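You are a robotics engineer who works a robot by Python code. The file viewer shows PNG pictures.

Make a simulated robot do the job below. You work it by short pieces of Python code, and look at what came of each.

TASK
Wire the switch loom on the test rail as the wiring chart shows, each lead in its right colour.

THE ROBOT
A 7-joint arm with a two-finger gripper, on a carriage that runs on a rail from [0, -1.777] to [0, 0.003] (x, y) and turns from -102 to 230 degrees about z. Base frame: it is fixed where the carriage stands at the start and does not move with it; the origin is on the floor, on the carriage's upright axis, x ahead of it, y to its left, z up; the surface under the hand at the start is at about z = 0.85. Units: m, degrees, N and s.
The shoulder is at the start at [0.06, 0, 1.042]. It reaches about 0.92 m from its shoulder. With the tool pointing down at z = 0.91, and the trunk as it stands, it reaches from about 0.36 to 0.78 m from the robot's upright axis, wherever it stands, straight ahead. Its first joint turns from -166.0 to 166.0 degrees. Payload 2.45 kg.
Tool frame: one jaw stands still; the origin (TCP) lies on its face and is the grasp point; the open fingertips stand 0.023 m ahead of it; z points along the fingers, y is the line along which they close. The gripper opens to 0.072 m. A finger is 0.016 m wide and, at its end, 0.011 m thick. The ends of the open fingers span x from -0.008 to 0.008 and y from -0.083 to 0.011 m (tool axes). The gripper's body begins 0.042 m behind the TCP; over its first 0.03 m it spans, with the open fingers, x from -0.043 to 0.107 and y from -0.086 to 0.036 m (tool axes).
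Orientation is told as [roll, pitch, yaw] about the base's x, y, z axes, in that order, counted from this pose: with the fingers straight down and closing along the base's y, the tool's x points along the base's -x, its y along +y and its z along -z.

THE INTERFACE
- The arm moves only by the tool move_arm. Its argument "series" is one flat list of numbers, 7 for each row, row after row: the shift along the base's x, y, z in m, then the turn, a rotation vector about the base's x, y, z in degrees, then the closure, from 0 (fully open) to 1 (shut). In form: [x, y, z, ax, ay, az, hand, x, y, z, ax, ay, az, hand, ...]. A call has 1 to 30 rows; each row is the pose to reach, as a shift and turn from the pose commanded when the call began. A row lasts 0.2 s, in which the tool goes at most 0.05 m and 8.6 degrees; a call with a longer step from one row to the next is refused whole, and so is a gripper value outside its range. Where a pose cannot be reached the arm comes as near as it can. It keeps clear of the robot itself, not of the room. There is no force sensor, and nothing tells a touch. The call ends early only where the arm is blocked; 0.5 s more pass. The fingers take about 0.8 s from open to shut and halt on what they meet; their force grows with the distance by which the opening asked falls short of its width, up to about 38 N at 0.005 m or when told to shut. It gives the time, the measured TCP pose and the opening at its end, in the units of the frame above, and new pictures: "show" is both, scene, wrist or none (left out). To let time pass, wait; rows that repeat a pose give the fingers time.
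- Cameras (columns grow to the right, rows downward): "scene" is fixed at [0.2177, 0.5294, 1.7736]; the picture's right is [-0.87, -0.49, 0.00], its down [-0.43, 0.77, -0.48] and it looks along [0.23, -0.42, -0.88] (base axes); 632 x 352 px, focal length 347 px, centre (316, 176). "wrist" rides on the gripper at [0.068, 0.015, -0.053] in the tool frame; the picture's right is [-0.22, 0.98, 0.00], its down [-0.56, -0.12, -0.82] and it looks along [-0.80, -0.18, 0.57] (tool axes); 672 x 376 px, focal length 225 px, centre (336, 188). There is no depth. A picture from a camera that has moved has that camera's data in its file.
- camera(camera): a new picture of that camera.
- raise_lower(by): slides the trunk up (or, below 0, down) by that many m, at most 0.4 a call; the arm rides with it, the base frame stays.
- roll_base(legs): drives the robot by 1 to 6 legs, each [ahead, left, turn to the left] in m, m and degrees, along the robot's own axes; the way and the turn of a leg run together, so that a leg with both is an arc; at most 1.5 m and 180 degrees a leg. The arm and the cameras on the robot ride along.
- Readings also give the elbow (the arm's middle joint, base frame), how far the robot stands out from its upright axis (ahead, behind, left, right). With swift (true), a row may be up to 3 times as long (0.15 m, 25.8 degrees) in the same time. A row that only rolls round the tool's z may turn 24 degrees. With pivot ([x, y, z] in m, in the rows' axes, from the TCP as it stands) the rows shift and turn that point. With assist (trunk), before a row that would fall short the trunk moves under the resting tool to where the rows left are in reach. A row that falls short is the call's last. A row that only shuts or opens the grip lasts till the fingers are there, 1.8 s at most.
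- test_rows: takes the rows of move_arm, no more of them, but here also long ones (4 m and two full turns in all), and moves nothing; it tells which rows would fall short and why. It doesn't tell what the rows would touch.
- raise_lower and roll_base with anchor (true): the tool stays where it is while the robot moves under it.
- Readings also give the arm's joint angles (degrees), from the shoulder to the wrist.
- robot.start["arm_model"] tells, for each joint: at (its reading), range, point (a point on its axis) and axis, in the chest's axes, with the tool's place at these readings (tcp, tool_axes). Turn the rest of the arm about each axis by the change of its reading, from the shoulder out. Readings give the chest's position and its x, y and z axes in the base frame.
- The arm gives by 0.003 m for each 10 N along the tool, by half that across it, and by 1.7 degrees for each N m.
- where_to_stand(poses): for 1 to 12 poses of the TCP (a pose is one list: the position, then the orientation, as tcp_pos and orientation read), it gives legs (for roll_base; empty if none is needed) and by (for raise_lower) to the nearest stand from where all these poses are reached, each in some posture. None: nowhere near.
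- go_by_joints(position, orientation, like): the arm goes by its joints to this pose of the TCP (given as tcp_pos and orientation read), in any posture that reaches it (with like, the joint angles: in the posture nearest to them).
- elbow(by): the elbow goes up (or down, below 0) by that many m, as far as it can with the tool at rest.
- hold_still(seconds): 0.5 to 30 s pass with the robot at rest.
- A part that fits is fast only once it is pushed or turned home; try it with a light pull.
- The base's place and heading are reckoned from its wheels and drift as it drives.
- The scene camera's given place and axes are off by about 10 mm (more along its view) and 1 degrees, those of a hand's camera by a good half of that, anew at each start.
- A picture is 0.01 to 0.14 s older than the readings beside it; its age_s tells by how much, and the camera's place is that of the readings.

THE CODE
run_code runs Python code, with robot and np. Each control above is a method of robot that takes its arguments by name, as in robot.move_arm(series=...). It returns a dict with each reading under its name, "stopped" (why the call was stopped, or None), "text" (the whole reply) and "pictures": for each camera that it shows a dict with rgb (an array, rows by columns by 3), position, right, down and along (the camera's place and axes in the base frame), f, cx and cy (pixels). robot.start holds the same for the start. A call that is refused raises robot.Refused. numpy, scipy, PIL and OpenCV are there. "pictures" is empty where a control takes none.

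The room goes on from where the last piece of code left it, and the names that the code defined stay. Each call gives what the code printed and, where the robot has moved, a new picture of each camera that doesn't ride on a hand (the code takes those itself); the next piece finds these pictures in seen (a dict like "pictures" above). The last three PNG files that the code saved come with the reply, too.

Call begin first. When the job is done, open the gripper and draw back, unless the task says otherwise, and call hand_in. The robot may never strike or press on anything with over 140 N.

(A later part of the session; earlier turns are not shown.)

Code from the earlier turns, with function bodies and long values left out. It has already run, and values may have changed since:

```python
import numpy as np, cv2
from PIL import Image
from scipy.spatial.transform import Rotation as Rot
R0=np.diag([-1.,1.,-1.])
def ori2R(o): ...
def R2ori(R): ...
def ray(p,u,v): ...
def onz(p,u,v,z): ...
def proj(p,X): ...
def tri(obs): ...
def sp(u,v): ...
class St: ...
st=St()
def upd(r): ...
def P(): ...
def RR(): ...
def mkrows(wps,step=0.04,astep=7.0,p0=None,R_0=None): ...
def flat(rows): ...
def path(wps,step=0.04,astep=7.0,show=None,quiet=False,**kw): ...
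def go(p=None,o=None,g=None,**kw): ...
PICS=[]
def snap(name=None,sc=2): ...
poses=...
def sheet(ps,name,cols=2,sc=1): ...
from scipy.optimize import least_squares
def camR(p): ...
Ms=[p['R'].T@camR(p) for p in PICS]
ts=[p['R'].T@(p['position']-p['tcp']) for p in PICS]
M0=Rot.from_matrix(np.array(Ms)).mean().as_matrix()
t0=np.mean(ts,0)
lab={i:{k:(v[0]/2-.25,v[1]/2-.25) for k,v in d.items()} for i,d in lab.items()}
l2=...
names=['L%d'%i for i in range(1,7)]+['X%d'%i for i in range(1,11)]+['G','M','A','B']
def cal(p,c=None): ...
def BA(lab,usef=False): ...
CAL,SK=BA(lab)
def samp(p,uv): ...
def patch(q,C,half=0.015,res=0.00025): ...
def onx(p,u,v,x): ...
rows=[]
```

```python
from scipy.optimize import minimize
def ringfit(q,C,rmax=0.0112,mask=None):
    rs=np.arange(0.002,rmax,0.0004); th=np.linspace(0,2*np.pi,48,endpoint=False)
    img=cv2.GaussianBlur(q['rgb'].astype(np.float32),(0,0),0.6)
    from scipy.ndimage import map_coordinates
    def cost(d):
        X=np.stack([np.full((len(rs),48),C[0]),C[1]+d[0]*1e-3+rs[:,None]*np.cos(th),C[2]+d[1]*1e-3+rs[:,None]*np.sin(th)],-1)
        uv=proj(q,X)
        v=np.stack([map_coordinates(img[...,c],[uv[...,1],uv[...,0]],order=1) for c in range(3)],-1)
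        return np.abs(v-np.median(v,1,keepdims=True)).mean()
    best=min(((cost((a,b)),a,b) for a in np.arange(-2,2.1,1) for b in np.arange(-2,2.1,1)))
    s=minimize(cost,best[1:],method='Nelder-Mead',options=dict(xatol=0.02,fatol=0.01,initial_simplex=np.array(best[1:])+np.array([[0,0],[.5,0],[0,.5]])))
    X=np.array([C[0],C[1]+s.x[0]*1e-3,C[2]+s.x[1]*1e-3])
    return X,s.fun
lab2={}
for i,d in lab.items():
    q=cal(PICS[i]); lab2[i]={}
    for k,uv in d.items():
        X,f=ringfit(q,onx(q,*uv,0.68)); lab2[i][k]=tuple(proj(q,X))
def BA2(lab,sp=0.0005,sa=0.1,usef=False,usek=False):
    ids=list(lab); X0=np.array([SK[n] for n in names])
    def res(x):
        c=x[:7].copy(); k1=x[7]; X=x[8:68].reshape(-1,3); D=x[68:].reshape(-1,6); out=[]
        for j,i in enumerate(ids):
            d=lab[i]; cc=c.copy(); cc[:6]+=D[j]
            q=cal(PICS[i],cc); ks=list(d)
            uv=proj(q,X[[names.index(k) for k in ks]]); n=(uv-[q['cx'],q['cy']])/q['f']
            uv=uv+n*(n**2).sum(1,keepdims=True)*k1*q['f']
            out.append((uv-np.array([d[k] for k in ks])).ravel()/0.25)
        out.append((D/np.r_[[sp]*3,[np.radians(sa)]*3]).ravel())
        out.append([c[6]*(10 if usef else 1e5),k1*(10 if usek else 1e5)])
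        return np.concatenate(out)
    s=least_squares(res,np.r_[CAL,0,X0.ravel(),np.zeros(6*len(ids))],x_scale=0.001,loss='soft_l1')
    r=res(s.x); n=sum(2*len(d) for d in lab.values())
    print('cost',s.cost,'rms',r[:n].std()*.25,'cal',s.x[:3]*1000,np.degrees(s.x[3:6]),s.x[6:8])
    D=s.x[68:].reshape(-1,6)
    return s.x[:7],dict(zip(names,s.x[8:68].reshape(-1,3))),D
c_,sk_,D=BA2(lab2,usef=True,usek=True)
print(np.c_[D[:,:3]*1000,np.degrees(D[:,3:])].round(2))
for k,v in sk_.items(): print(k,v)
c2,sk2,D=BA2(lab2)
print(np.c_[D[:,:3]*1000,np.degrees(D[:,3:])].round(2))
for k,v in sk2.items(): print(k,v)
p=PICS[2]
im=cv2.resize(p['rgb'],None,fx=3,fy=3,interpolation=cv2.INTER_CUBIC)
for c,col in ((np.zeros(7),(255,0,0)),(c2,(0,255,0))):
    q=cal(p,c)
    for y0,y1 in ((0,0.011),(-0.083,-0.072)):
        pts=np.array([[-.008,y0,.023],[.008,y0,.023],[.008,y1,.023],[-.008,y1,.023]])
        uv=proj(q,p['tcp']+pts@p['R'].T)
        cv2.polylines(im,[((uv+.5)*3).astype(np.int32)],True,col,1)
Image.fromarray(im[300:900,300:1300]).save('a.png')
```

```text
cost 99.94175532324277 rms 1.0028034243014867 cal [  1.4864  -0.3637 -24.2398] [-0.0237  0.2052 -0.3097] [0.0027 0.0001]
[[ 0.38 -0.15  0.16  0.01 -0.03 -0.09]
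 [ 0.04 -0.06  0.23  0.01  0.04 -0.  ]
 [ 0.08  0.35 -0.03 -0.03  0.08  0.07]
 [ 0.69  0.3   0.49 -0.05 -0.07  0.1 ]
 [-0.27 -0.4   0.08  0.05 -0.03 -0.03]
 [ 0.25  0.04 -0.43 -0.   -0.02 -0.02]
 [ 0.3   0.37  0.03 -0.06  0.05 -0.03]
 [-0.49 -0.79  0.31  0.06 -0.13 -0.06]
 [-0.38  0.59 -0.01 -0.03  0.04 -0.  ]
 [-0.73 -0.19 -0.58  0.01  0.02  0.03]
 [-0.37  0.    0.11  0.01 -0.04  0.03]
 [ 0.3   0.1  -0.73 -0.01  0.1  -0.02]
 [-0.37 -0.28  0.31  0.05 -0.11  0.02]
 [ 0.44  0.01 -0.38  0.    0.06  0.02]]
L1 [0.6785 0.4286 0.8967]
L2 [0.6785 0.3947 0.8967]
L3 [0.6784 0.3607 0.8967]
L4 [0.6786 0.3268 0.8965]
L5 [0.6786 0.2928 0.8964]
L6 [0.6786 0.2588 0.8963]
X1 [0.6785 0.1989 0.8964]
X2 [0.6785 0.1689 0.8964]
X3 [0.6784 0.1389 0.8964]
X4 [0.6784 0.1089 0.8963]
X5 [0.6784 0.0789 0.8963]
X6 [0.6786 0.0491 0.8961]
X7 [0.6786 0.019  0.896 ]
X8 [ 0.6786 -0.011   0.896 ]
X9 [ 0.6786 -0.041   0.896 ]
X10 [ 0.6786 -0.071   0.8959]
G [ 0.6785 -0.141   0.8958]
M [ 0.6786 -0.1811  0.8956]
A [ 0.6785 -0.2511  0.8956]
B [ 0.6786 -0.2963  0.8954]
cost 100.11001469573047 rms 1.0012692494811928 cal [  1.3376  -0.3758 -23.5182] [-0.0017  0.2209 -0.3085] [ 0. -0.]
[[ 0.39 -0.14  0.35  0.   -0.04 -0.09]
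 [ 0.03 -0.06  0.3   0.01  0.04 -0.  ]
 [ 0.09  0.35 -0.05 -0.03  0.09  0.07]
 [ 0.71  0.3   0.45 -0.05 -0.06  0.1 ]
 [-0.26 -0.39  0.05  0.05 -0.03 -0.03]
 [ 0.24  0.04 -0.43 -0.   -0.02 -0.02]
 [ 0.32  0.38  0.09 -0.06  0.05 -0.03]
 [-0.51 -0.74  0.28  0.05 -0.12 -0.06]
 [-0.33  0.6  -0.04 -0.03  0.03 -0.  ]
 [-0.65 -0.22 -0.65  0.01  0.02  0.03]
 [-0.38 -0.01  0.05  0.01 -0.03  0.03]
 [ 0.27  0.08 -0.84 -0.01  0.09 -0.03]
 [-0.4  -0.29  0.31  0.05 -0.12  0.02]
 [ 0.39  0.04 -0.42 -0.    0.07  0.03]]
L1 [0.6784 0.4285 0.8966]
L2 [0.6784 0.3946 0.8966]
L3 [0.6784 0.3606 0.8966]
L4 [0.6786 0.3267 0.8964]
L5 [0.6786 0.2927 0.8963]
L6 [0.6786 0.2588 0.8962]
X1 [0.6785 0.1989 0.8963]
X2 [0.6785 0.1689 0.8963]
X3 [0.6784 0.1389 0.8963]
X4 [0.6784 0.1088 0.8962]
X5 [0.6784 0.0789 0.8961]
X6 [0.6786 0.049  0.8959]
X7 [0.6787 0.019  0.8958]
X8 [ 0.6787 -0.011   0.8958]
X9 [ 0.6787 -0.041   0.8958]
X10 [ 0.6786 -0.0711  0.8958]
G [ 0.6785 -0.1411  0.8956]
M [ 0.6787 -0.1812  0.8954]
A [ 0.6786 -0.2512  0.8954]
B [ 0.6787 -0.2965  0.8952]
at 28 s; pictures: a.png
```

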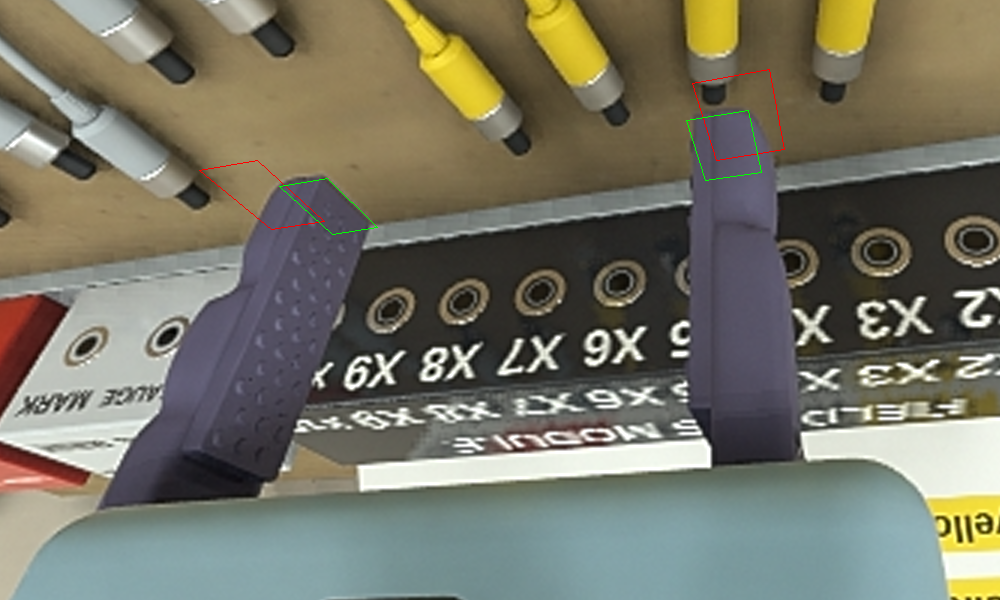

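```python
CAL,SK=c2,sk2
ids=[]
for y in (-0.27,-0.15,-0.03,0.09,0.21,0.33,0.44):
    go([0.56,y,1.0],[0,35,0],quiet=True); upd(robot.hold_still(seconds=0.5)); p=snap(); ids.append(p['id'])
print(ids)
def gmask(p=None):
    m=np.ones((376,672),np.uint8)
    cv2.fillPoly(m,[np.array([[65,376],[70,345],[118,268],[130,262],[150,215],[188,155],[212,155],[226,172],[196,258],[326,252],[326,132],[360,132],[370,250],[405,252],[416,275],[432,376]])],0)
    return m
def topview(p,z,x0,x1,y0,y1,res=0.0005,raw=False):
    q=p if raw else cal(p)
    xs=np.arange(x1,x0,-res); ys=np.arange(y1,y0,-res)
    Y,X=np.meshgrid(ys,xs); Pn=np.stack([X,Y,np.full_like(X,z)],-1)
    uv=proj(q,Pn); im=samp(q,uv)
    dep=(Pn-q['position'])@q['along']; im[dep<0.01]=0
    return im,uv
def mosaic(ps,z,x0,x1,y0,y1,res):
    acc=None
    for p in ps:
        im,uv=topview(p,z,x0,x1,y0,y1,res)
        m=cv2.remap(gmask(p),uv[...,0].astype(np.float32),uv[...,1].astype(np.float32),cv2.INTER_NEAREST)
        xs=np.arange(x1,x0,-res); ys=np.arange(y1,y0,-res); Y,X=np.meshgrid(ys,xs)
        c=cal(p)['position']; sc=m*1.0/(0.01+np.hypot(X-c[0],(Y-c[1])*2))
        if acc is None: acc=im*0; bs=sc*0
        k=sc>bs; acc[k]=im[k]; bs[k]=sc[k]
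    return acc
def grid(im,x0,x1,y0,y1,res,d=0.05):
    im=im.copy()
    for x in np.arange(np.ceil(x0/d)*d,x1,d):
        v=int(round((x1-x)/res)); cv2.line(im,(0,v),(12,v),(255,255,255),1); cv2.putText(im,'%.2f'%x,(14,v+4),0,0.4,(255,255,255),1)
    for y in np.arange(np.ceil(y0/d)*d,y1,d):
        u=int(round((y1-y)/res)); cv2.line(im,(u,0),(u,12),(255,255,255),1); cv2.putText(im,'%.2f'%y,(u-15,24),0,0.4,(255,255,255),1)
    return im
B=(0.24,0.72,-0.38,0.54,0.0005)
Image.fromarray(grid(mosaic([PICS[i] for i in ids],0.86,*B),*B)).save('a.png')
Image.fromarray(PICS[ids[5]]['rgb']).resize((1344,752),Image.LANCZOS).save('b.png')
```

```text
[14, 15, 16, 17, 18, 19, 20]
at 39 s; pictures: scene, a.png, b.png
```

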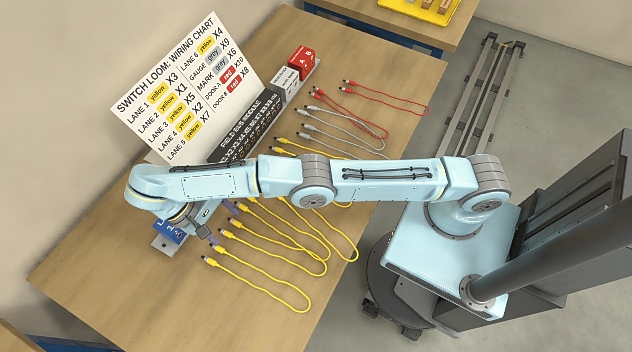

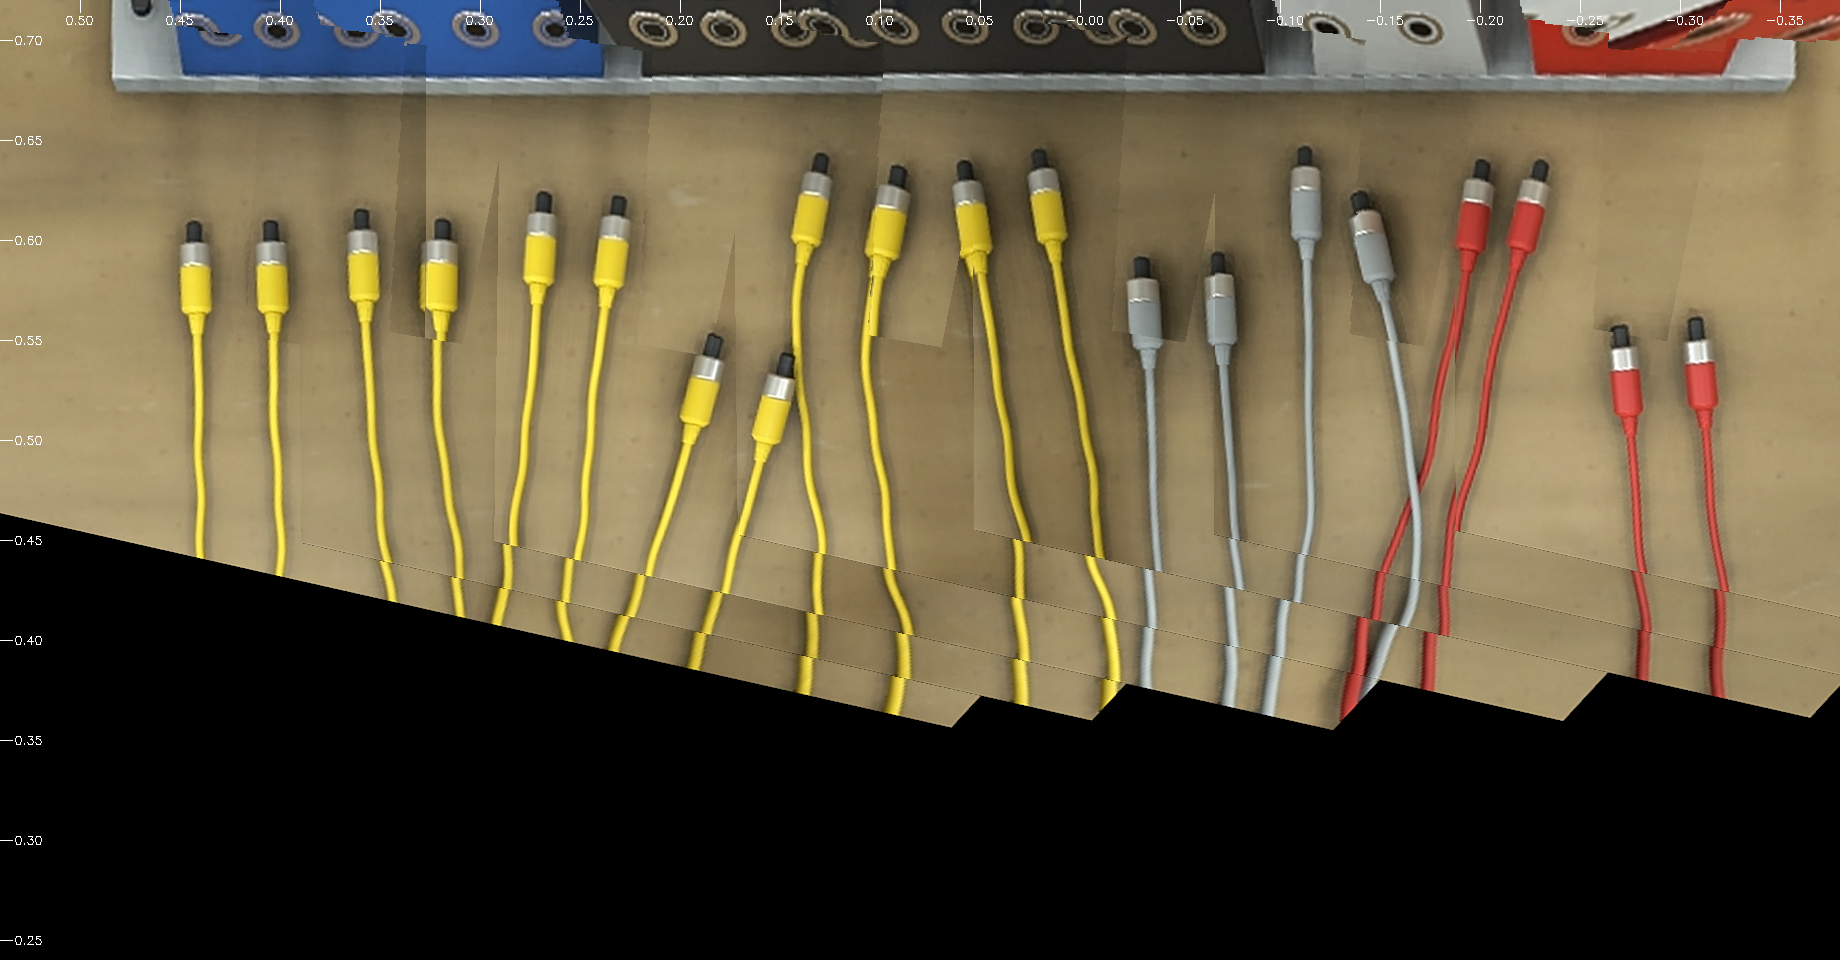

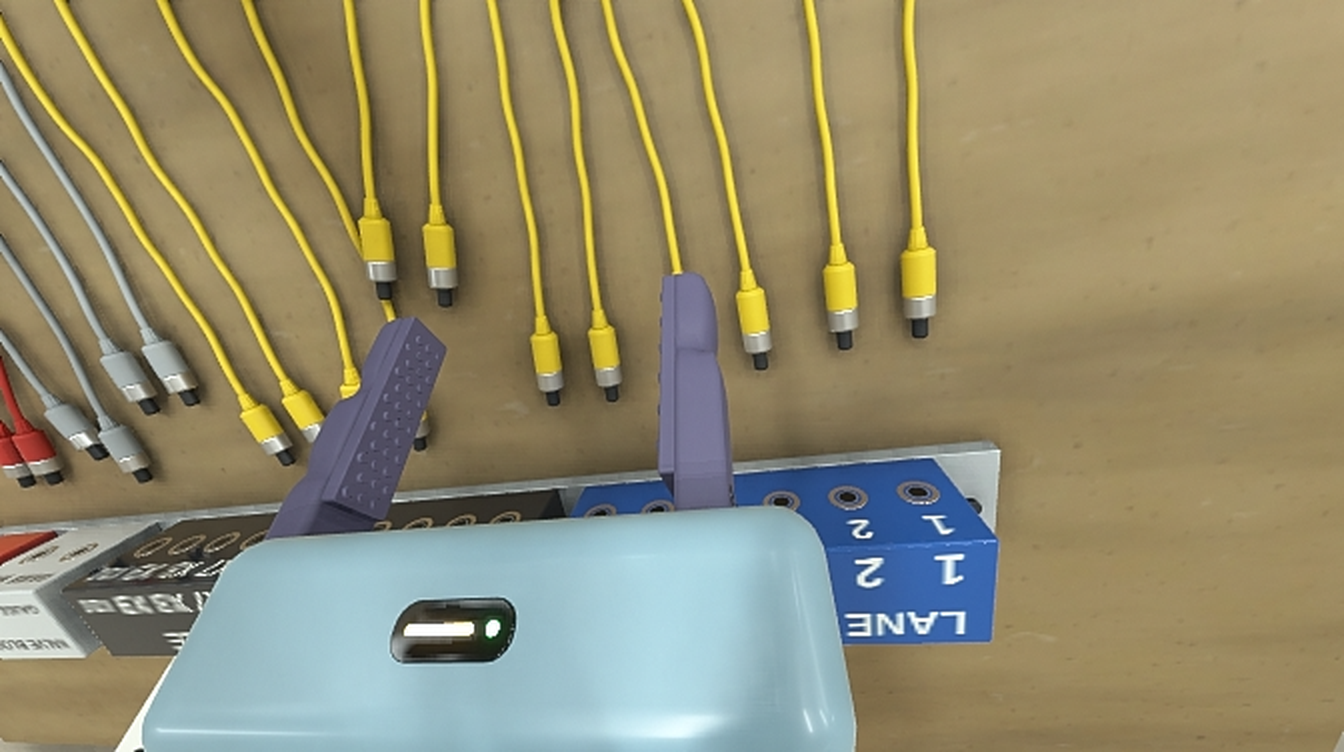

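```python
go([0.56,0.40,0.98],[0,0,0],quiet=True)
for pos in ([0.655,0.436,0.914],[0.66,0.436,0.914],[0.665,0.436,0.914]):
    print(pos, robot.where_to_stand(poses=[pos+[0,0,0]])['text'])
    print(robot.test_rows(series=flat([(np.array(pos),R0,0)]))['text'])
go([0.56,0.39,0.925],[0,0,0]); upd(robot.hold_still(seconds=0.5)); p=snap('a.png'); print(p['id'])
go([0.585,0.40,0.935],[0,35,0]); upd(robot.hold_still(seconds=0.5)); p=snap('b.png'); print(p['id'])
Image.fromarray(p['rgb'][20:220,330:530]).resize((1200,1200),Image.BICUBIC).save('c.png')
```

```text
[0.655, 0.436, 0.914] legs: None
by: None
every row is in reach
[0.66, 0.436, 0.914] legs: None
by: None
every row is in reach
[0.665, 0.436, 0.914] legs: None
by: None
every row is in reach
at [0.5588 0.3547 0.9241] [0.1, -0.2, -0.3] w 0.0721 err [ -1.2 -35.3  -0.9]
21
at [0.5836 0.3641 0.9336] [0.2, 35.0, 0.1] w 0.0721 err [ -1.4 -35.9  -1.4]
22
at 45 s; pictures: scene, a.png, b.png, c.png
```

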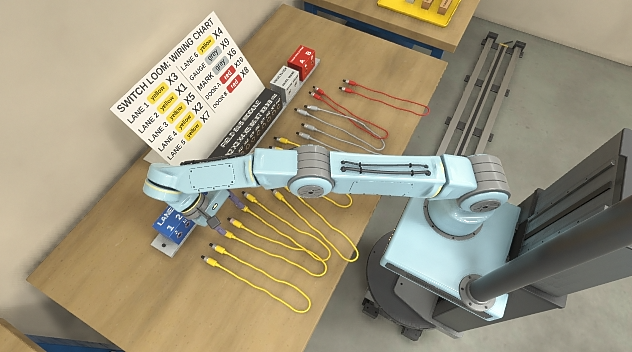

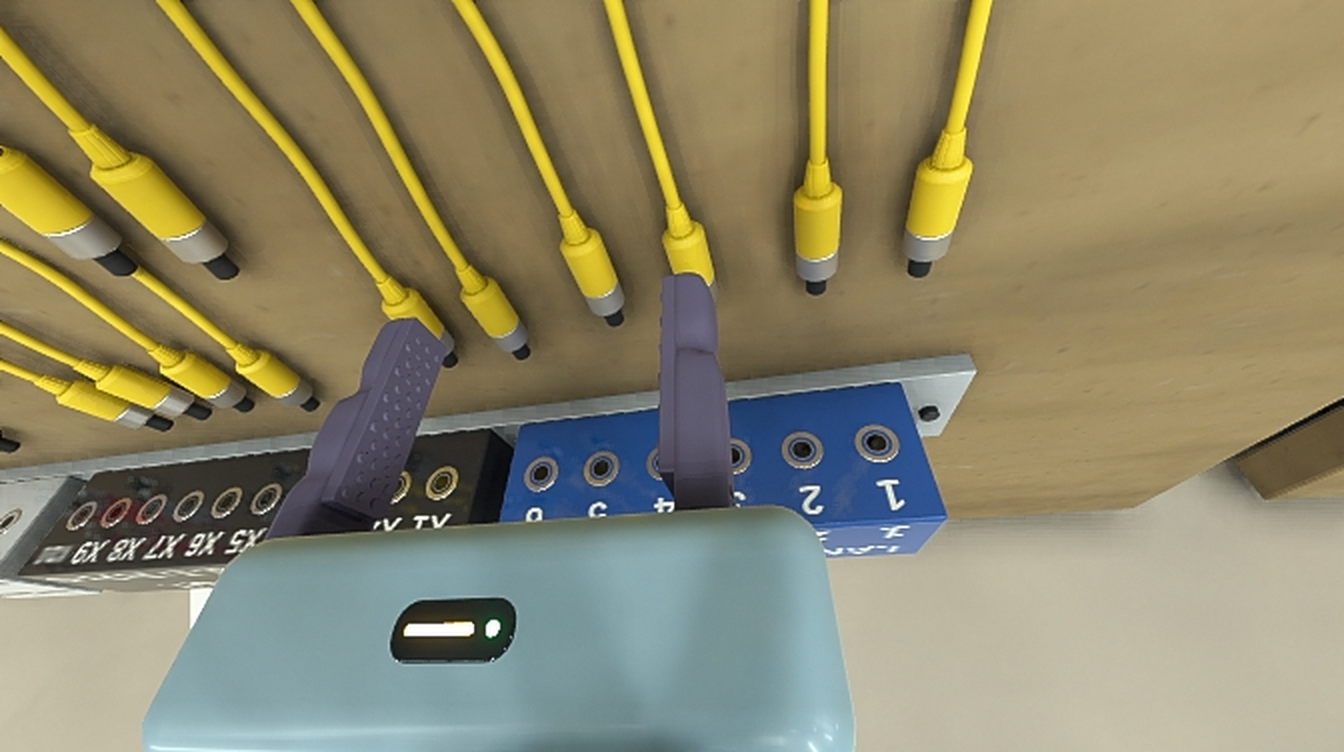

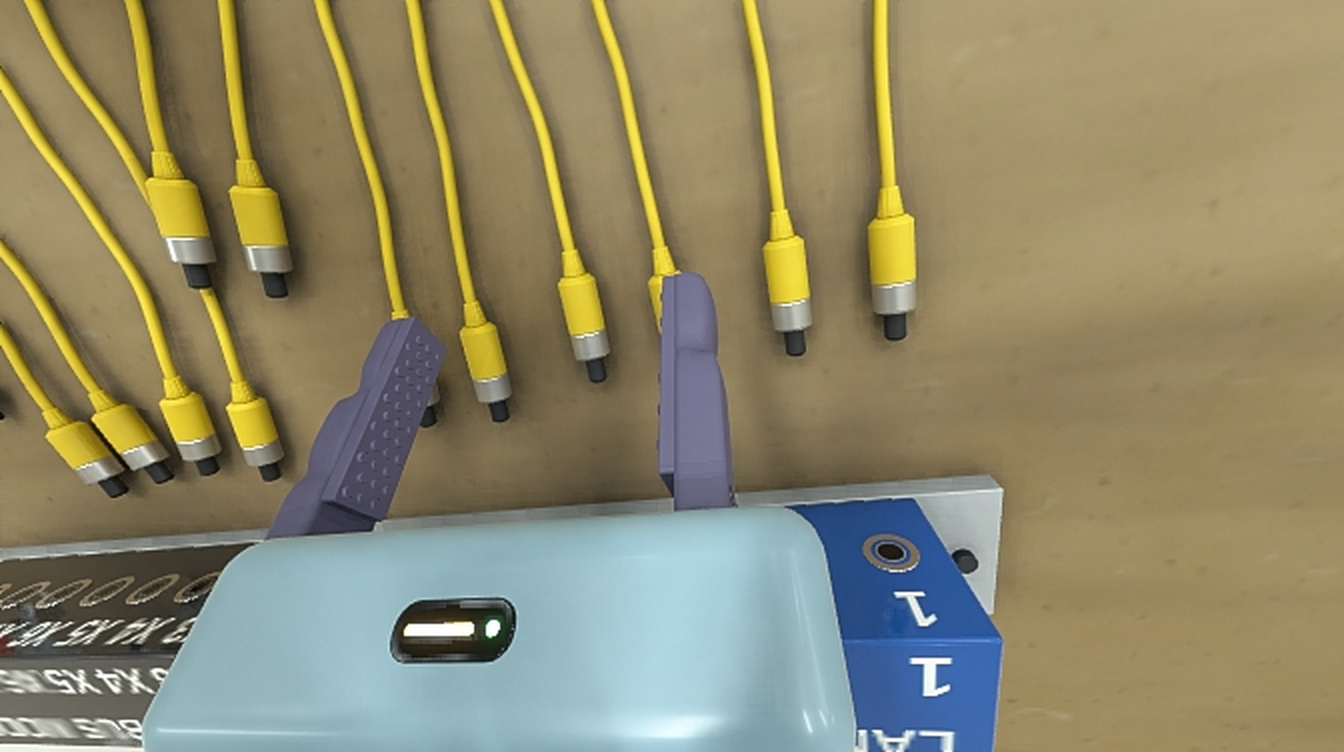

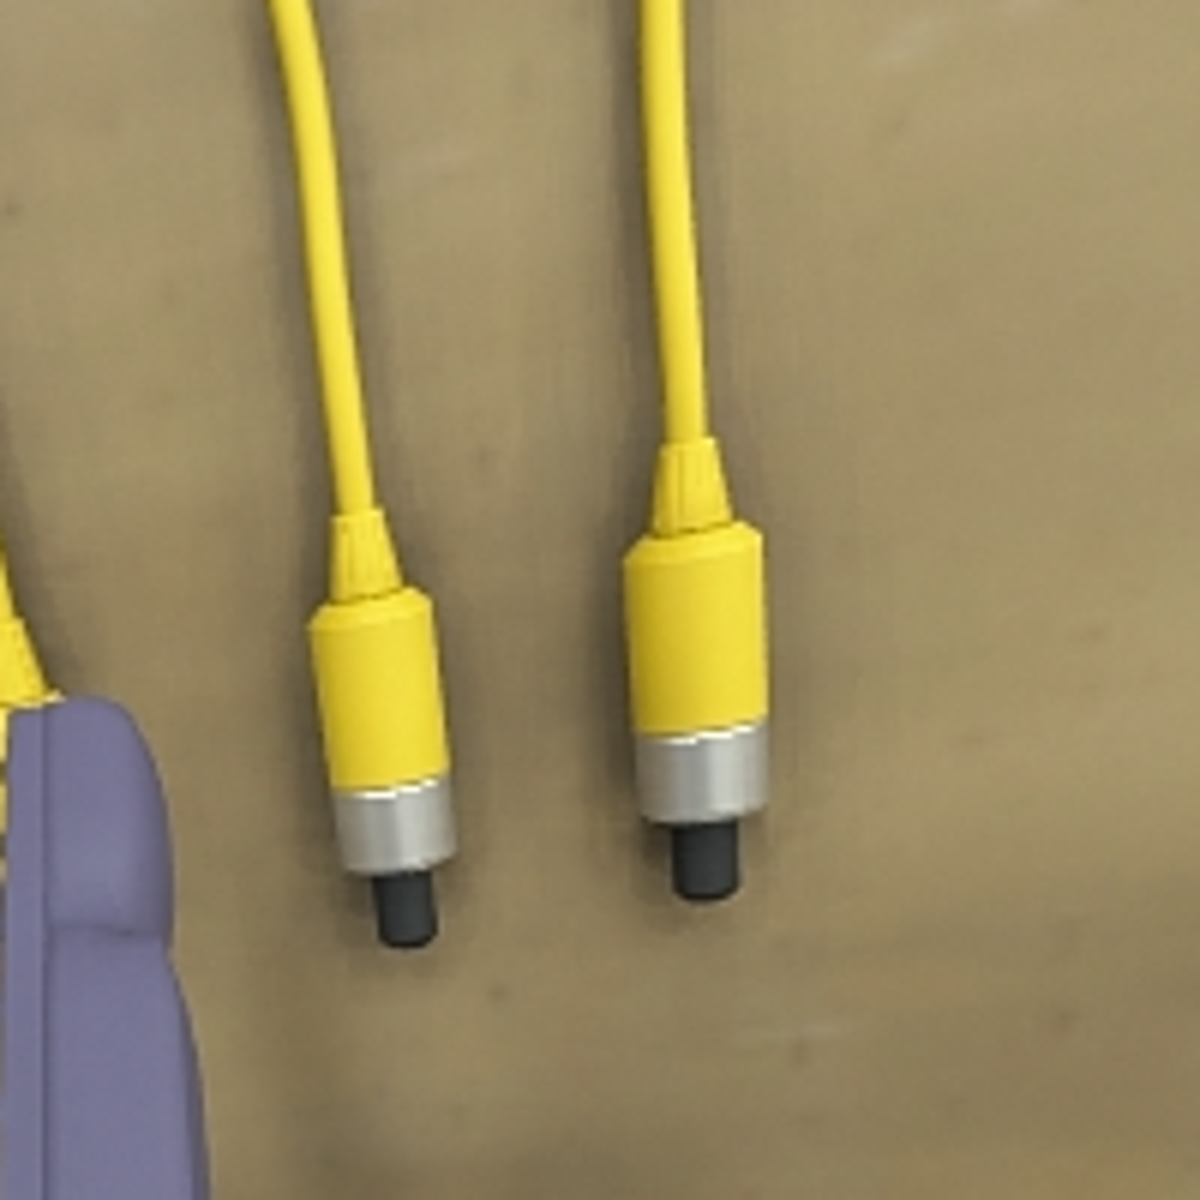

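```python
st.cp=P(); st.cR=ori2R([0,35,0])
from scipy.ndimage import map_coordinates
DIM=dict(rp=0.004,rn=0.0072,rb=0.0074,Lp=0.010,Ln=0.0205,Lb=0.043,rt=0.0033)
def pdir(yaw,pit): return np.array([np.cos(yaw)*np.cos(pit),np.sin(yaw)*np.cos(pit),np.sin(pit)])
def contour(c,T,a,D=None):
    """T tip, a axis (towards tip). returns points, tangents, kinds"""
    D=D or DIM
    w=(c-T)-((c-T)@a)*a; d=np.linalg.norm(w); e1=w/d; e2=np.cross(a,e1)
    pts=[];tan=[];kind=[]
    for r,s0,s1,n,k in ((D['rp'],0.0015,D['Lp']-0.001,6,0),(D['rn'],D['Lp']+0.001,D['Ln']-0.001,5,1),(D['rb'],D['Ln']+0.0015,D['Lb']-0.001,12,2)):
        ca=r/d; sa=np.sqrt(1-ca*ca)
        for sg in(-1,1):
            for s in np.linspace(s0,s1,n):
                pts.append(T-a*s+r*(ca*e1+sg*sa*e2));tan.append(a);kind.append(k)
    for r,s,n,k,h in ((D['rt'],0,7,3,55),(D['rn'],D['Lp'],11,4,65),(D['rb'],D['Ln'],11,5,65)):
        for t in np.radians(np.linspace(-h,h,n)):
            pts.append(T-a*s+r*(np.cos(t)*e1+np.sin(t)*e2));tan.append(-np.sin(t)*e1+np.cos(t)*e2);kind.append(k)
    # rear shoulder of the body: far arcs are silhouette when seen from behind
    for t in np.radians([100,112,124,-100,-112,-124]):
        pts.append(T-a*D['Lb']+D['rb']*(np.cos(t)*e1+np.sin(t)*e2));tan.append(-np.sin(t)*e1+np.cos(t)*e2);kind.append(6)
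    return np.array(pts),np.array(tan),np.array(kind)
def selfvis(c,T,a,pts,D=None):
    D=D or DIM
    v=c-pts; v/=np.linalg.norm(v,axis=1,keepdims=True)
    Q=pts[:,None]+v[:,None]*np.linspace(0.0007,0.03,40)[None,:,None]
    s=-(Q-T)@a; rr=np.linalg.norm((Q-T)+s[...,None]*a,axis=-1)
    R=np.where(s<0,0,np.where(s<D['Lp'],D['rp'],np.where(s<D['Ln'],D['rn'],np.where(s<D['Lb'],D['rb'],0))))
    return ~(rr<R-0.0004).any(1)
def fingermask(p):
    im=p['rgb'].astype(int); r,g,b=im[...,0],im[...,1],im[...,2]
    m=((b>g+12)&(r>g-6)&(b>r+6)&(b<r+60)).astype(np.uint8)
    m=cv2.morphologyEx(m,cv2.MORPH_OPEN,np.ones((3,3),np.uint8))
    m[:128]=0; m[:,375:]=0
    cv2.fillPoly(m,[np.array([[65,376],[70,345],[118,268],[330,254],[405,252],[416,275],[432,376]])],1)
    cv2.fillPoly(m,[np.array([[331,139],[352,137],[359,160],[366,254],[338,254],[330,236]])],1)
    return cv2.dilate(m,np.ones((5,5),np.uint8))
def edges(q,T,a,rng=2.5,D=None,usek=(0,1,2,3,4,5)):
    c=q['position']; pts,tan,kind=contour(c,T,a,D)
    uv=proj(q,pts); t2=proj(q,pts+tan*1e-4)-uv; t2/=np.linalg.norm(t2,axis=1,keepdims=True); n=np.c_[-t2[:,1],t2[:,0]]
    ok=selfvis(c,T,a,pts,D)&(uv[:,0]>3)&(uv[:,0]<668)&(uv[:,1]>3)&(uv[:,1]<372)&np.isin(kind,usek)
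    if 'fm' not in q: q['fm']=fingermask(q)
    ui=np.clip(np.round(uv).astype(int),0,[671,375]); ok&=q['fm'][ui[:,1],ui[:,0]]==0
    o=np.arange(-rng-.75,rng+.76,0.25); img=q['rgb'].astype(np.float32)
    v=0
    for k in(-0.7,0,0.7):
        S=uv[:,None]+o[None,:,None]*n[:,None]+k*t2[:,None]
        v=v+np.stack([map_coordinates(img[...,ch],[S[...,1],S[...,0]],order=1,mode='nearest') for ch in range(3)],-1)/3
    v=np.log(v+25)
    g=np.linalg.norm(v[:,6:]-v[:,:-6],axis=-1); oo=o[3:-3]
    gw=g*np.exp(-0.5*(oo/(rng*1.2))**2)
    j=gw.argmax(1); off=np.zeros(len(j))
    for i in range(len(j)):
        sl=slice(max(0,j[i]-3),j[i]+4); w=np.maximum(g[i,sl]-0.6*g[i,j[i]],0)+1e-9; off[i]=(w*oo[sl]).sum()/w.sum()
    stg=g[np.arange(len(j)),j]
    W=ok*np.clip(stg/0.5,0,1)*(stg>0.12)
    return uv+off[:,None]*n,n,W,kind
def overlay(q,T,a,sc=6,h=45,extra=None):
    pts,tan,kind=contour(q['position'],T,a); uv=proj(q,pts); ok=selfvis(q['position'],T,a,pts)
    c=np.round(proj(q,T-a*0.022)).astype(int)
    M=np.array([[sc,0,sc*(h-c[0])],[0,sc,sc*(h-c[1])]],float)
    im=cv2.warpAffine(q['rgb'],M,(2*h*sc,2*h*sc),flags=cv2.INTER_CUBIC)
    for u in uv[ok]: cv2.circle(im,tuple(int(round(x)) for x in (u-c+h)*sc),1,(0,255,255) ,-1)
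    if extra is not None:
        for u in proj(q,extra): cv2.circle(im,tuple(int(round(x)) for x in (u-c+h)*sc),1,(255,0,255) ,-1)
    return im
# multi-view fit for the two leftmost plugs + dims
views=[5,19,20,21,22]
x=np.array([0.608,0.443,0.858,0.0,0.0, 0.608,0.405,0.858,0.0,0.0]+[DIM[k] for k in ('rp','rn','rb','Lp','Ln','rt')]+[0]*(3*len(views)))
def unp(x):
    D=dict(DIM); D.update(dict(zip(('rp','rn','rb','Lp','Ln','rt'),x[10:16])))
    qs=[]
    for j,i in enumerate(views):
        q=cal(PICS[i]); q['position']=q['position']+x[16+3*j:19+3*j]; qs.append(q)
    return [(x[0:3],pdir(x[3],x[4])),(x[5:8],pdir(x[8],x[9]))],D,qs
for rng in (5,4,3,2,1.5,1.5):
    pl,D,qs=unp(x); E=[[edges(q,T,a,rng,D) for q in qs] for T,a in pl]
    def res(x):
        pl,D,qs=unp(x); out=[]
        for (T,a),Ee in zip(pl,E):
            for q,(e,n,W,k) in zip(qs,Ee):
                out.append(W*((proj(q,contour(q['position'],T,a,D)[0])-e)*n).sum(1)/0.3)
        out.append(x[16:]/0.0003)
        return np.concatenate(out)
    s=least_squares(res,x,x_scale=np.r_[[.001]*3,.02,.02,[.001]*3,.02,.02,[.001]*(6+3*len(views))],loss='cauchy',max_nfev=15); x=s.x
print(x[:10],x[10:16]*1000,x[16:]*1000)
pl,D,qs=unp(x); DIM.update(D)
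Image.fromarray(np.vstack([np.hstack([overlay(q,T,a,sc=5,h=36) for q in qs]) for T,a in pl])).save('a.png')
```

```text
[ 0.6094  0.4432  0.8582  0.0298 -0.0017  0.6106  0.4053  0.8582  0.031
 -0.0043] [ 3.8121  7.2567  7.5016 11.9179 23.0453  2.9182] [-0.1387  0.3519 -0.0556  0.877  -0.0583 -0.0558  0.139  -0.173   0.0464
  1.5906 -0.6718 -0.0951 -0.3715  0.2778  0.2642]
at 45 s; pictures: a.png
```

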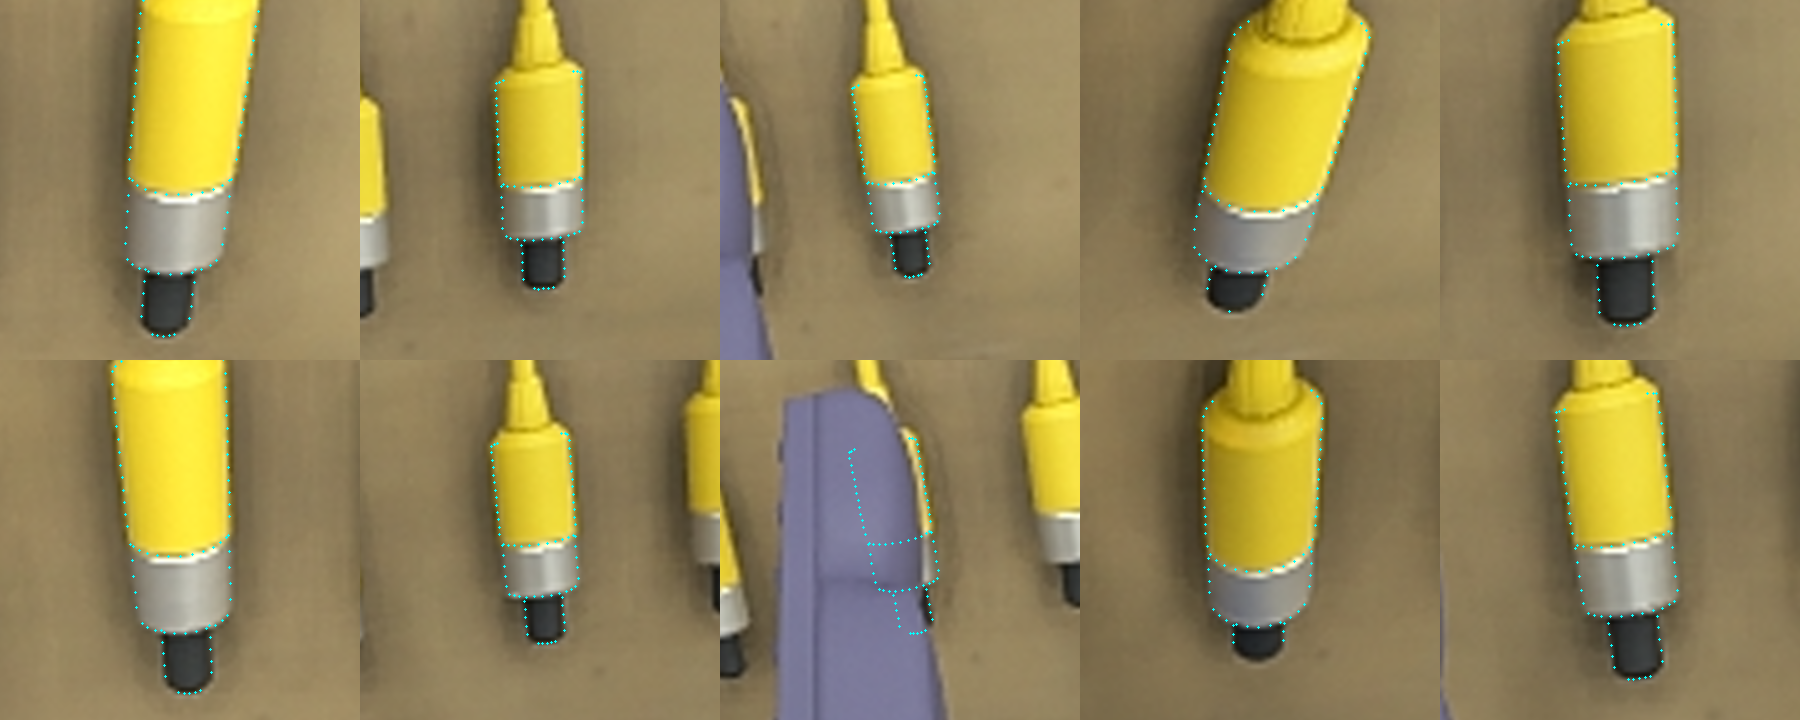

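```python
DIM.update(Lb=0.044); ZP=0.8582
q=cal(PICS[22]); print('blue top',onx(q,1001/2,637/2,0.679), 'blue bottom',onx(q,915/2,500/2,0.679))
q=cal(PICS[2]); print('black top',onx(q,998/2,415/2,0.679),'grey top',onx(q,195/2,490/2,0.679),'red top',onx(q,52/2,497/2,0.679))
def path(wps,step=0.04,astep=7.0,show=None,quiet=False,**kw):
    rows=mkrows(wps,step,astep)
    while rows:
        ch,rows=rows[:30],rows[30:]
        a=dict(series=flat(ch),**kw)
        r=upd(robot.move_arm(**a))
        st.g=ch[-1][2]
        e=np.linalg.norm(P()-ch[-1][0])
        if r['stopped'] or 'short' in r['text'] or e>0.012:
            print('STOPPED/SHORT',r['stopped'],r['text']); st.cp=P(); st.cR=RR(); raise RuntimeError('move failed')
        st.cp,st.cR=ch[-1][0].copy(),ch[-1][1].copy()
    if not quiet: print('at',P(),st.r['orientation'],'w',st.r['grip_width'],'err',np.round((P()-st.cp)*1000,1))
    return r
def visible_socks(q,ks=None):
    if 'fm' not in q: q['fm']=fingermask(q) if False else (1-gmask())
    out=[]
    for k in (ks or names):
        th=np.linspace(0,6.283,12); uv=proj(q,SK[k]+0.012*np.c_[0*th,np.cos(th),np.sin(th)])
        if (uv[:,0]<2).any() or (uv[:,0]>669).any() or (uv[:,1]<2).any() or (uv[:,1]>373).any(): continue
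        if np.ptp(uv[:,0])<16 or np.ptp(uv[:,1])<12: continue
        ui=np.round(uv).astype(int)
        if q['fm'][ui[:,1],ui[:,0]].any(): continue
        out.append(k)
    return out
def locate(p,ks=None,verbose=False):
    """true camera correction (base translation, base rotvec) from sockets"""
    q=cal(p); ks=visible_socks(q,ks); obs=[]
    for k in ks:
        X,f=ringfit(q,SK[k]); obs.append(proj(q,X))
    obs=np.array(obs); XS=np.array([SK[k] for k in ks])
    def mod(x):
        q2=dict(q); Rr=Rot.from_rotvec(x[3:]).as_matrix(); q2['position']=p['tcp']+x[:3]+Rr@(q['position']-p['tcp'])
        for n in('right','down','along'): q2[n]=Rr@q[n]
        return q2
    s=least_squares(lambda x:np.r_[((proj(mod(x),XS)-obs)/0.2).ravel(),x[:3]/0.0007,x[3:]/np.radians(0.06)],np.zeros(6),x_scale=0.001,loss='soft_l1')
    if verbose: print(ks,(proj(mod(s.x),XS)-obs).round(2).tolist())
    return s.x,mod(s.x)
go([0.62,0.15,0.96],[0,0,0]); go([0.63,0.15,0.93])
for d in ([0,0,0],[0,.001,0],[0,.001,0],[0,.001,0],[0,-.001,0],[0,-.001,0],[0,0,.001],[0,0,.001],[0,0,-.001],[0,0,-.001],[.002,0,0],[.002,0,0],[.002,0,0],[-.002,0,0],[0,0,0]):
    go(st.cp+d,quiet=True); p=snap(); x,_=locate(p)
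    print(d,'cmd',st.cp,'read-cmd',((P()-st.cp)*1000).round(1),'vis-cmd',((P()+x[:3]-st.cp)*1000).round(1),st.r['orientation'],st.r['t'])
```

```text
blue top [0.679  0.447  0.9323] blue bottom [0.679  0.4471 0.8677]
black top [0.679  0.2198 0.9321] grey top [ 0.679  -0.2027  0.9322] red top [ 0.679  -0.3204  0.9278]
at [0.62   0.1497 0.963 ] [0.1, 0.2, 0.1] w 0.0721 err [ 0.  -0.3  3. ]
at [0.6275 0.1496 0.9331] [0.0, 0.1, 0.1] w 0.0721 err [-2.5 -0.4  3.1]
[0, 0, 0] cmd [0.63 0.15 0.93] read-cmd [-2.5 -0.4  2.9] vis-cmd [-2.6 -0.8  2.5] [0.0, 0.1, 0.1] 47.4
[0, 0.001, 0] cmd [0.63  0.151 0.93 ] read-cmd [-0.4 -2.   3.5] vis-cmd [-0.1 -2.3  3.2] [0.0, 0.2, 0.1] 47.8
[0, 0.001, 0] cmd [0.63  0.152 0.93 ] read-cmd [0.5 0.2 1. ] vis-cmd [ 0.5 -0.2  0.5] [0.0, 0.2, 0.1] 48.3
[0, 0.001, 0] cmd [0.63  0.153 0.93 ] read-cmd [-0.4  0.   1.9] vis-cmd [-0.  -0.4  2.4] [0.0, 0.2, 0.1] 48.8
[0, -0.001, 0] cmd [0.63  0.152 0.93 ] read-cmd [1.1 0.  1.3] vis-cmd [ 1.3 -0.2  0.5] [0.0, 0.2, 0.1] 49.2
[0, -0.001, 0] cmd [0.63  0.151 0.93 ] read-cmd [1.6 0.1 1.4] vis-cmd [3.1 0.3 1.3] [0.0, 0.1, 0.1] 49.6
[0, 0, 0.001] cmd [0.63  0.151 0.931] read-cmd [0.7 0.7 3.4] vis-cmd [0.8 0.8 3.4] [0.0, 0.1, 0.1] 50.3
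[0, 0, 0.001] cmd [0.63  0.151 0.932] read-cmd [0.5 0.2 2.2] vis-cmd [0.7 0.5 2.3] [0.0, 0.2, 0.1] 50.6
[0, 0, -0.001] cmd [0.63  0.151 0.931] read-cmd [1.1 1.  2.3] vis-cmd [-0.2  1.6  1.8] [0.0, 0.1, 0.1] 51.3
[0, 0, -0.001] cmd [0.63  0.151 0.93 ] read-cmd [1.3 0.3 2. ] vis-cmd [1.  0.6 1.5] [0.0, 0.2, 0.1] 51.6
[0.002, 0, 0] cmd [0.632 0.151 0.93 ] read-cmd [0.1 1.5 1.4] vis-cmd [0.  1.7 1.4] [0.0, 0.2, 0.1] 52.1
[0.002, 0, 0] cmd [0.634 0.151 0.93 ] read-cmd [ 0.  -0.1  0.7] vis-cmd [ 0.7 -0.3  0.8] [0.0, 0.1, 0.1] 52.6
[0.002, 0, 0] cmd [0.636 0.151 0.93 ] read-cmd [ 0.7 -0.9 -0.2] vis-cmd [ 0.1 -0.9  0.8] [0.0, 0.2, 0.1] 53.1
[-0.002, 0, 0] cmd [0.634 0.151 0.93 ] read-cmd [0.8 0.2 1.5] vis-cmd [0.8 0.6 1.3] [0.0, 0.1, 0.1] 53.6
[0, 0, 0] cmd [0.634 0.151 0.93 ] read-cmd [0.9 0.3 1.4] vis-cmd [0.8 0.7 1.3] [0.0, 0.2, 0.1] 53.9
at 54 s; pictures: scene
```

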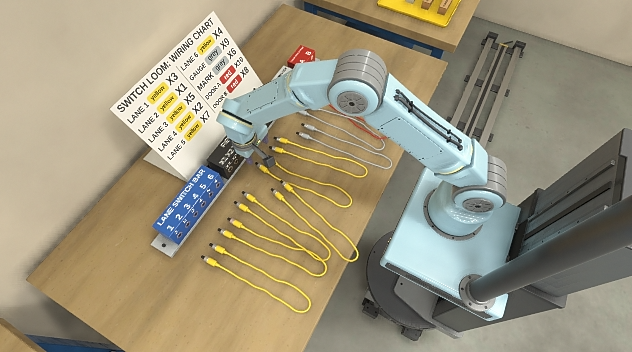

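```python
base=st.cp.copy()
def trial(d,n,rows=1,hold=False):
    E=[];V=[]
    for i in range(n):
        dd=np.array(d)*(1 if (i//4)%2==0 else -1)
        go(st.cp+dd,quiet=True,step=max(np.linalg.norm(dd)/rows,1e-9))
        e0=(P()-st.cp)*1000
        if hold: upd(robot.hold_still(seconds=0.5))
        p=snap(); x,_=locate(p); PICS.pop()
        E.append((P()-st.cp)*1000); V.append((P()+x[:3]-st.cp)*1000)
        print('   ',e0.round(1),E[-1].round(1),V[-1].round(1),st.r['t'])
    print(d,rows,'read step sd',np.diff(E,axis=0).std(0).round(2),'vis step sd',np.diff(V,axis=0).std(0).round(2))
trial([0.0002,0,0],8,1,True)
trial([0.0005,0,0],8,1,True)
trial([0.003,0,0],8,10,True)
```

```text
[0.7 0.3 1.4] [0.7 0.3 1.3] [0.6 0.7 1.3] 54.7
    [ 0.9 -1.4  0.6] [ 1.1 -1.4  0.7] [0.9 0.3 0.6] 55.7
    [ 0.9 -1.4  0.7] [ 0.9 -1.4  0.6] [0.6 0.3 0.6] 56.5
    [1.2 0.1 1.6] [1.1 0.1 1.6] [ 0.5 -0.6  2. ] 57.4
    [1.3 0.1 1.6] [1.3 0.1 1.6] [ 0.7 -0.6  2.1] 58.2
    [1.5 0.1 1.6] [1.5 0.1 1.6] [ 0.9 -0.6  2.1] 59.0
    [1.7 0.1 1.6] [1.7 0.  1.6] [ 1.1 -0.7  2.1] 59.8
    [ 2.   0.2 -0.5] [ 2.   0.1 -0.5] [ 1.8 -0.5  0.3] 60.8
[0.0002, 0, 0] 1 read step sd [0.17 0.86 0.87] vis step sd [0.29 0.32 0.9 ]
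    [ 2.5  0.3 -0.4] [ 2.4  0.3 -0.5] [ 1.8  1.5 -0.4] 61.8
    [1.6 0.9 1.3] [1.5 0.9 1.4] [1.6 0.5 2.3] 62.8
    [1.9 1.3 1.2] [1.9 1.4 1.2] [2.5 1.5 1.9] 63.8
    [1.4 1.4 1.2] [1.4 1.4 1.2] [2.  1.5 2. ] 64.6
    [1.9 1.4 1.2] [1.9 1.4 1.2] [2.4 1.5 2. ] 65.4
    [-0.7  0.   2. ] [0.8 0.4 1.2] [1.9 0.  1.7] 66.6
    [-0.1  0.6  0.3] [0.  0.6 0.3] [0.1 0.7 1.5] 67.5
    [0.6 0.5 1.5] [0.7 0.4 1.6] [ 0.5 -0.2  2.1] 68.4
[0.0005, 0, 0] 1 read step sd [0.7  0.49 0.89] vis step sd [0.82 0.85 1.  ]
    [ 1.5 -0.3 -0.1] [1.3 0.  0.7] [ 2.  -1.4  1.2] 71.1
    [ 0.  -0.4 -0.1] [-0.1 -0.3  0. ] [ 0.5 -0.4 -0.8] 73.8
    [ 0.8  0.5 -0.2] [ 0.8  0.5 -0.3] [ 1.3 -0.4 -0.2] 76.4
    [ 0.2 -0.2  0.4] [ 0.  -0.2  0.4] [0.3 0.  0.4] 79.3
    [0.4 0.5 2.6] [0.3 0.5 2.7] [0.4 0.1 2.5] 81.9
    [1.5 1.1 0.7] [1.5 1.1 0.7] [0.6 2.1 1.4] 84.6
    [1.1 2.  0. ] [1.1 2.  0.1] [0.4 1.9 0.7] 87.3
    [2.2 1.2 0.7] [2.2 1.2 0.7] [0.9 0.6 0.2] 89.9
[0.003, 0, 0] 10 read step sd [0.94 0.69 1.26] vis step sd [0.78 0.95 1.28]
at 90 s; pictures: scene
```

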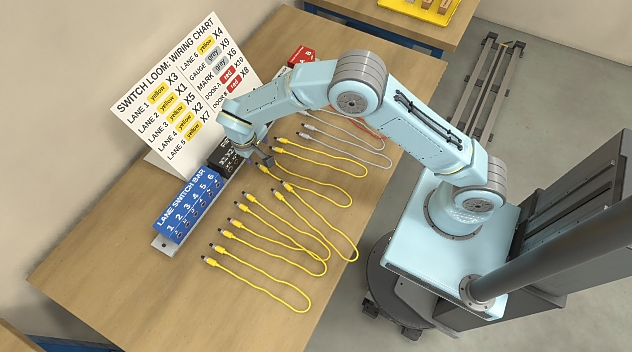

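```python
st.cp=st.cp+np.array([0.001,0.0005,0.0008])   # mean offset between bookkeeping and readings
go([0.625,0.15,0.93],g=0.79); upd(robot.hold_still(seconds=1)); print(st.r['grip_width'])
REF=[]
for y in np.arange(0.43,-0.34,-0.045):
    go([0.63,y,0.915],quiet=True); upd(robot.hold_still(seconds=0.5)); p=snap(); REF.append(p['id']); print(p['id'],((P()-st.cp)*1000).round(1),st.r['orientation'],st.r['joint angles'])
go([0.58,-0.2,0.97])
Image.fromarray(PICS[REF[6]]['rgb']).resize((1344,752),Image.LANCZOS).save('a.png')
```

```text
at [0.6247 0.1502 0.9321] [0.1, -0.2, 0.0] w 0.0152 err [-0.3  0.2  2.1]
0.0146
38 [ 2.3 -0.9 -1.6] [0.1, -0.2, 0.0] [-37.4, 69.3, -2.1, 37.0, -23.5, 87.5, 10.5]
39 [1.8 0.7 0.2] [0.1, -0.2, 0.0] [-34.4, 62.2, -1.1, 52.3, -20.6, 77.0, 11.7]
40 [ 0.2  1.  -0.8] [0.1, -0.2, 0.0] [-31.1, 57.9, -0.6, 62.3, -18.7, 70.1, 11.1]
41 [-0.3  0.5 -1.6] [0.1, -0.2, 0.0] [-27.5, 54.3, -0.2, 70.2, -17.4, 64.9, 9.5]
42 [-0.9 -0.5 -0.4] [0.1, -0.2, 0.0] [-23.7, 51.6, 0.1, 76.0, -16.4, 61.1, 7.2]
43 [-2.   1.1  1. ] [0.1, -0.2, 0.0] [-19.8, 49.2, 0.3, 81.2, -15.6, 57.8, 4.7]
44 [ 0.5  1.4 -0.9] [0.1, -0.2, 0.0] [-15.4, 47.8, 0.6, 84.5, -15.2, 55.5, 1.3]
45 [-1.  -0.   0.8] [0.1, -0.2, 0.0] [-10.9, 46.4, 0.8, 87.5, -14.8, 53.7, -2.3]
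46 [-2.6 -0.7  1.3] [0.1, -0.2, 0.0] [-6.2, 45.3, 1.0, 89.8, -14.6, 52.2, -6.2]
47 [-0.9 -0.6 -0.4] [0.1, -0.2, 0.0] [-1.6, 45.1, 1.2, 90.5, -14.6, 51.6, -10.3]
48 [-1.5  0.3  0.3] [0.1, -0.2, 0.0] [3.0, 45.0, 1.4, 90.5, -14.9, 51.7, -14.7]
49 [-0.4  0.4 -1.4] [0.1, -0.2, 0.0] [7.5, 45.6, 1.6, 89.5, -15.2, 52.2, -19.2]
50 [-0.4  0.5  1.2] [0.1, -0.2, 0.0] [12.1, 46.3, 1.8, 87.6, -15.8, 53.7, -24.0]
51 [-2.5 -0.8  0.4] [0.1, -0.2, 0.0] [16.5, 47.2, 1.9, 85.6, -16.3, 55.0, -28.7]
52 [-1.2 -0.  -0.6] [0.1, -0.2, 0.0] [20.6, 49.0, 2.0, 81.8, -17.1, 57.4, -33.5]
53 [-2.5  0.7 -1.2] [0.1, -0.2, 0.0] [24.5, 51.2, 2.0, 77.0, -18.0, 60.5, -38.5]
54 [ 0.9 -0.9 -1.8] [0.1, -0.2, 0.0] [28.1, 54.3, 1.9, 70.3, -19.3, 64.8, -43.6]
55 [-0.2 -2.2 -1. ] [0.1, -0.2, 0.0] [31.6, 57.4, 1.8, 63.2, -20.8, 69.8, -49.1]
at [ 0.5789 -0.199   0.9695] [0.1, -0.3, 0.0] w 0.0146 err [-1.1  1.  -0.5]
at 118 s; pictures: scene, a.png
```

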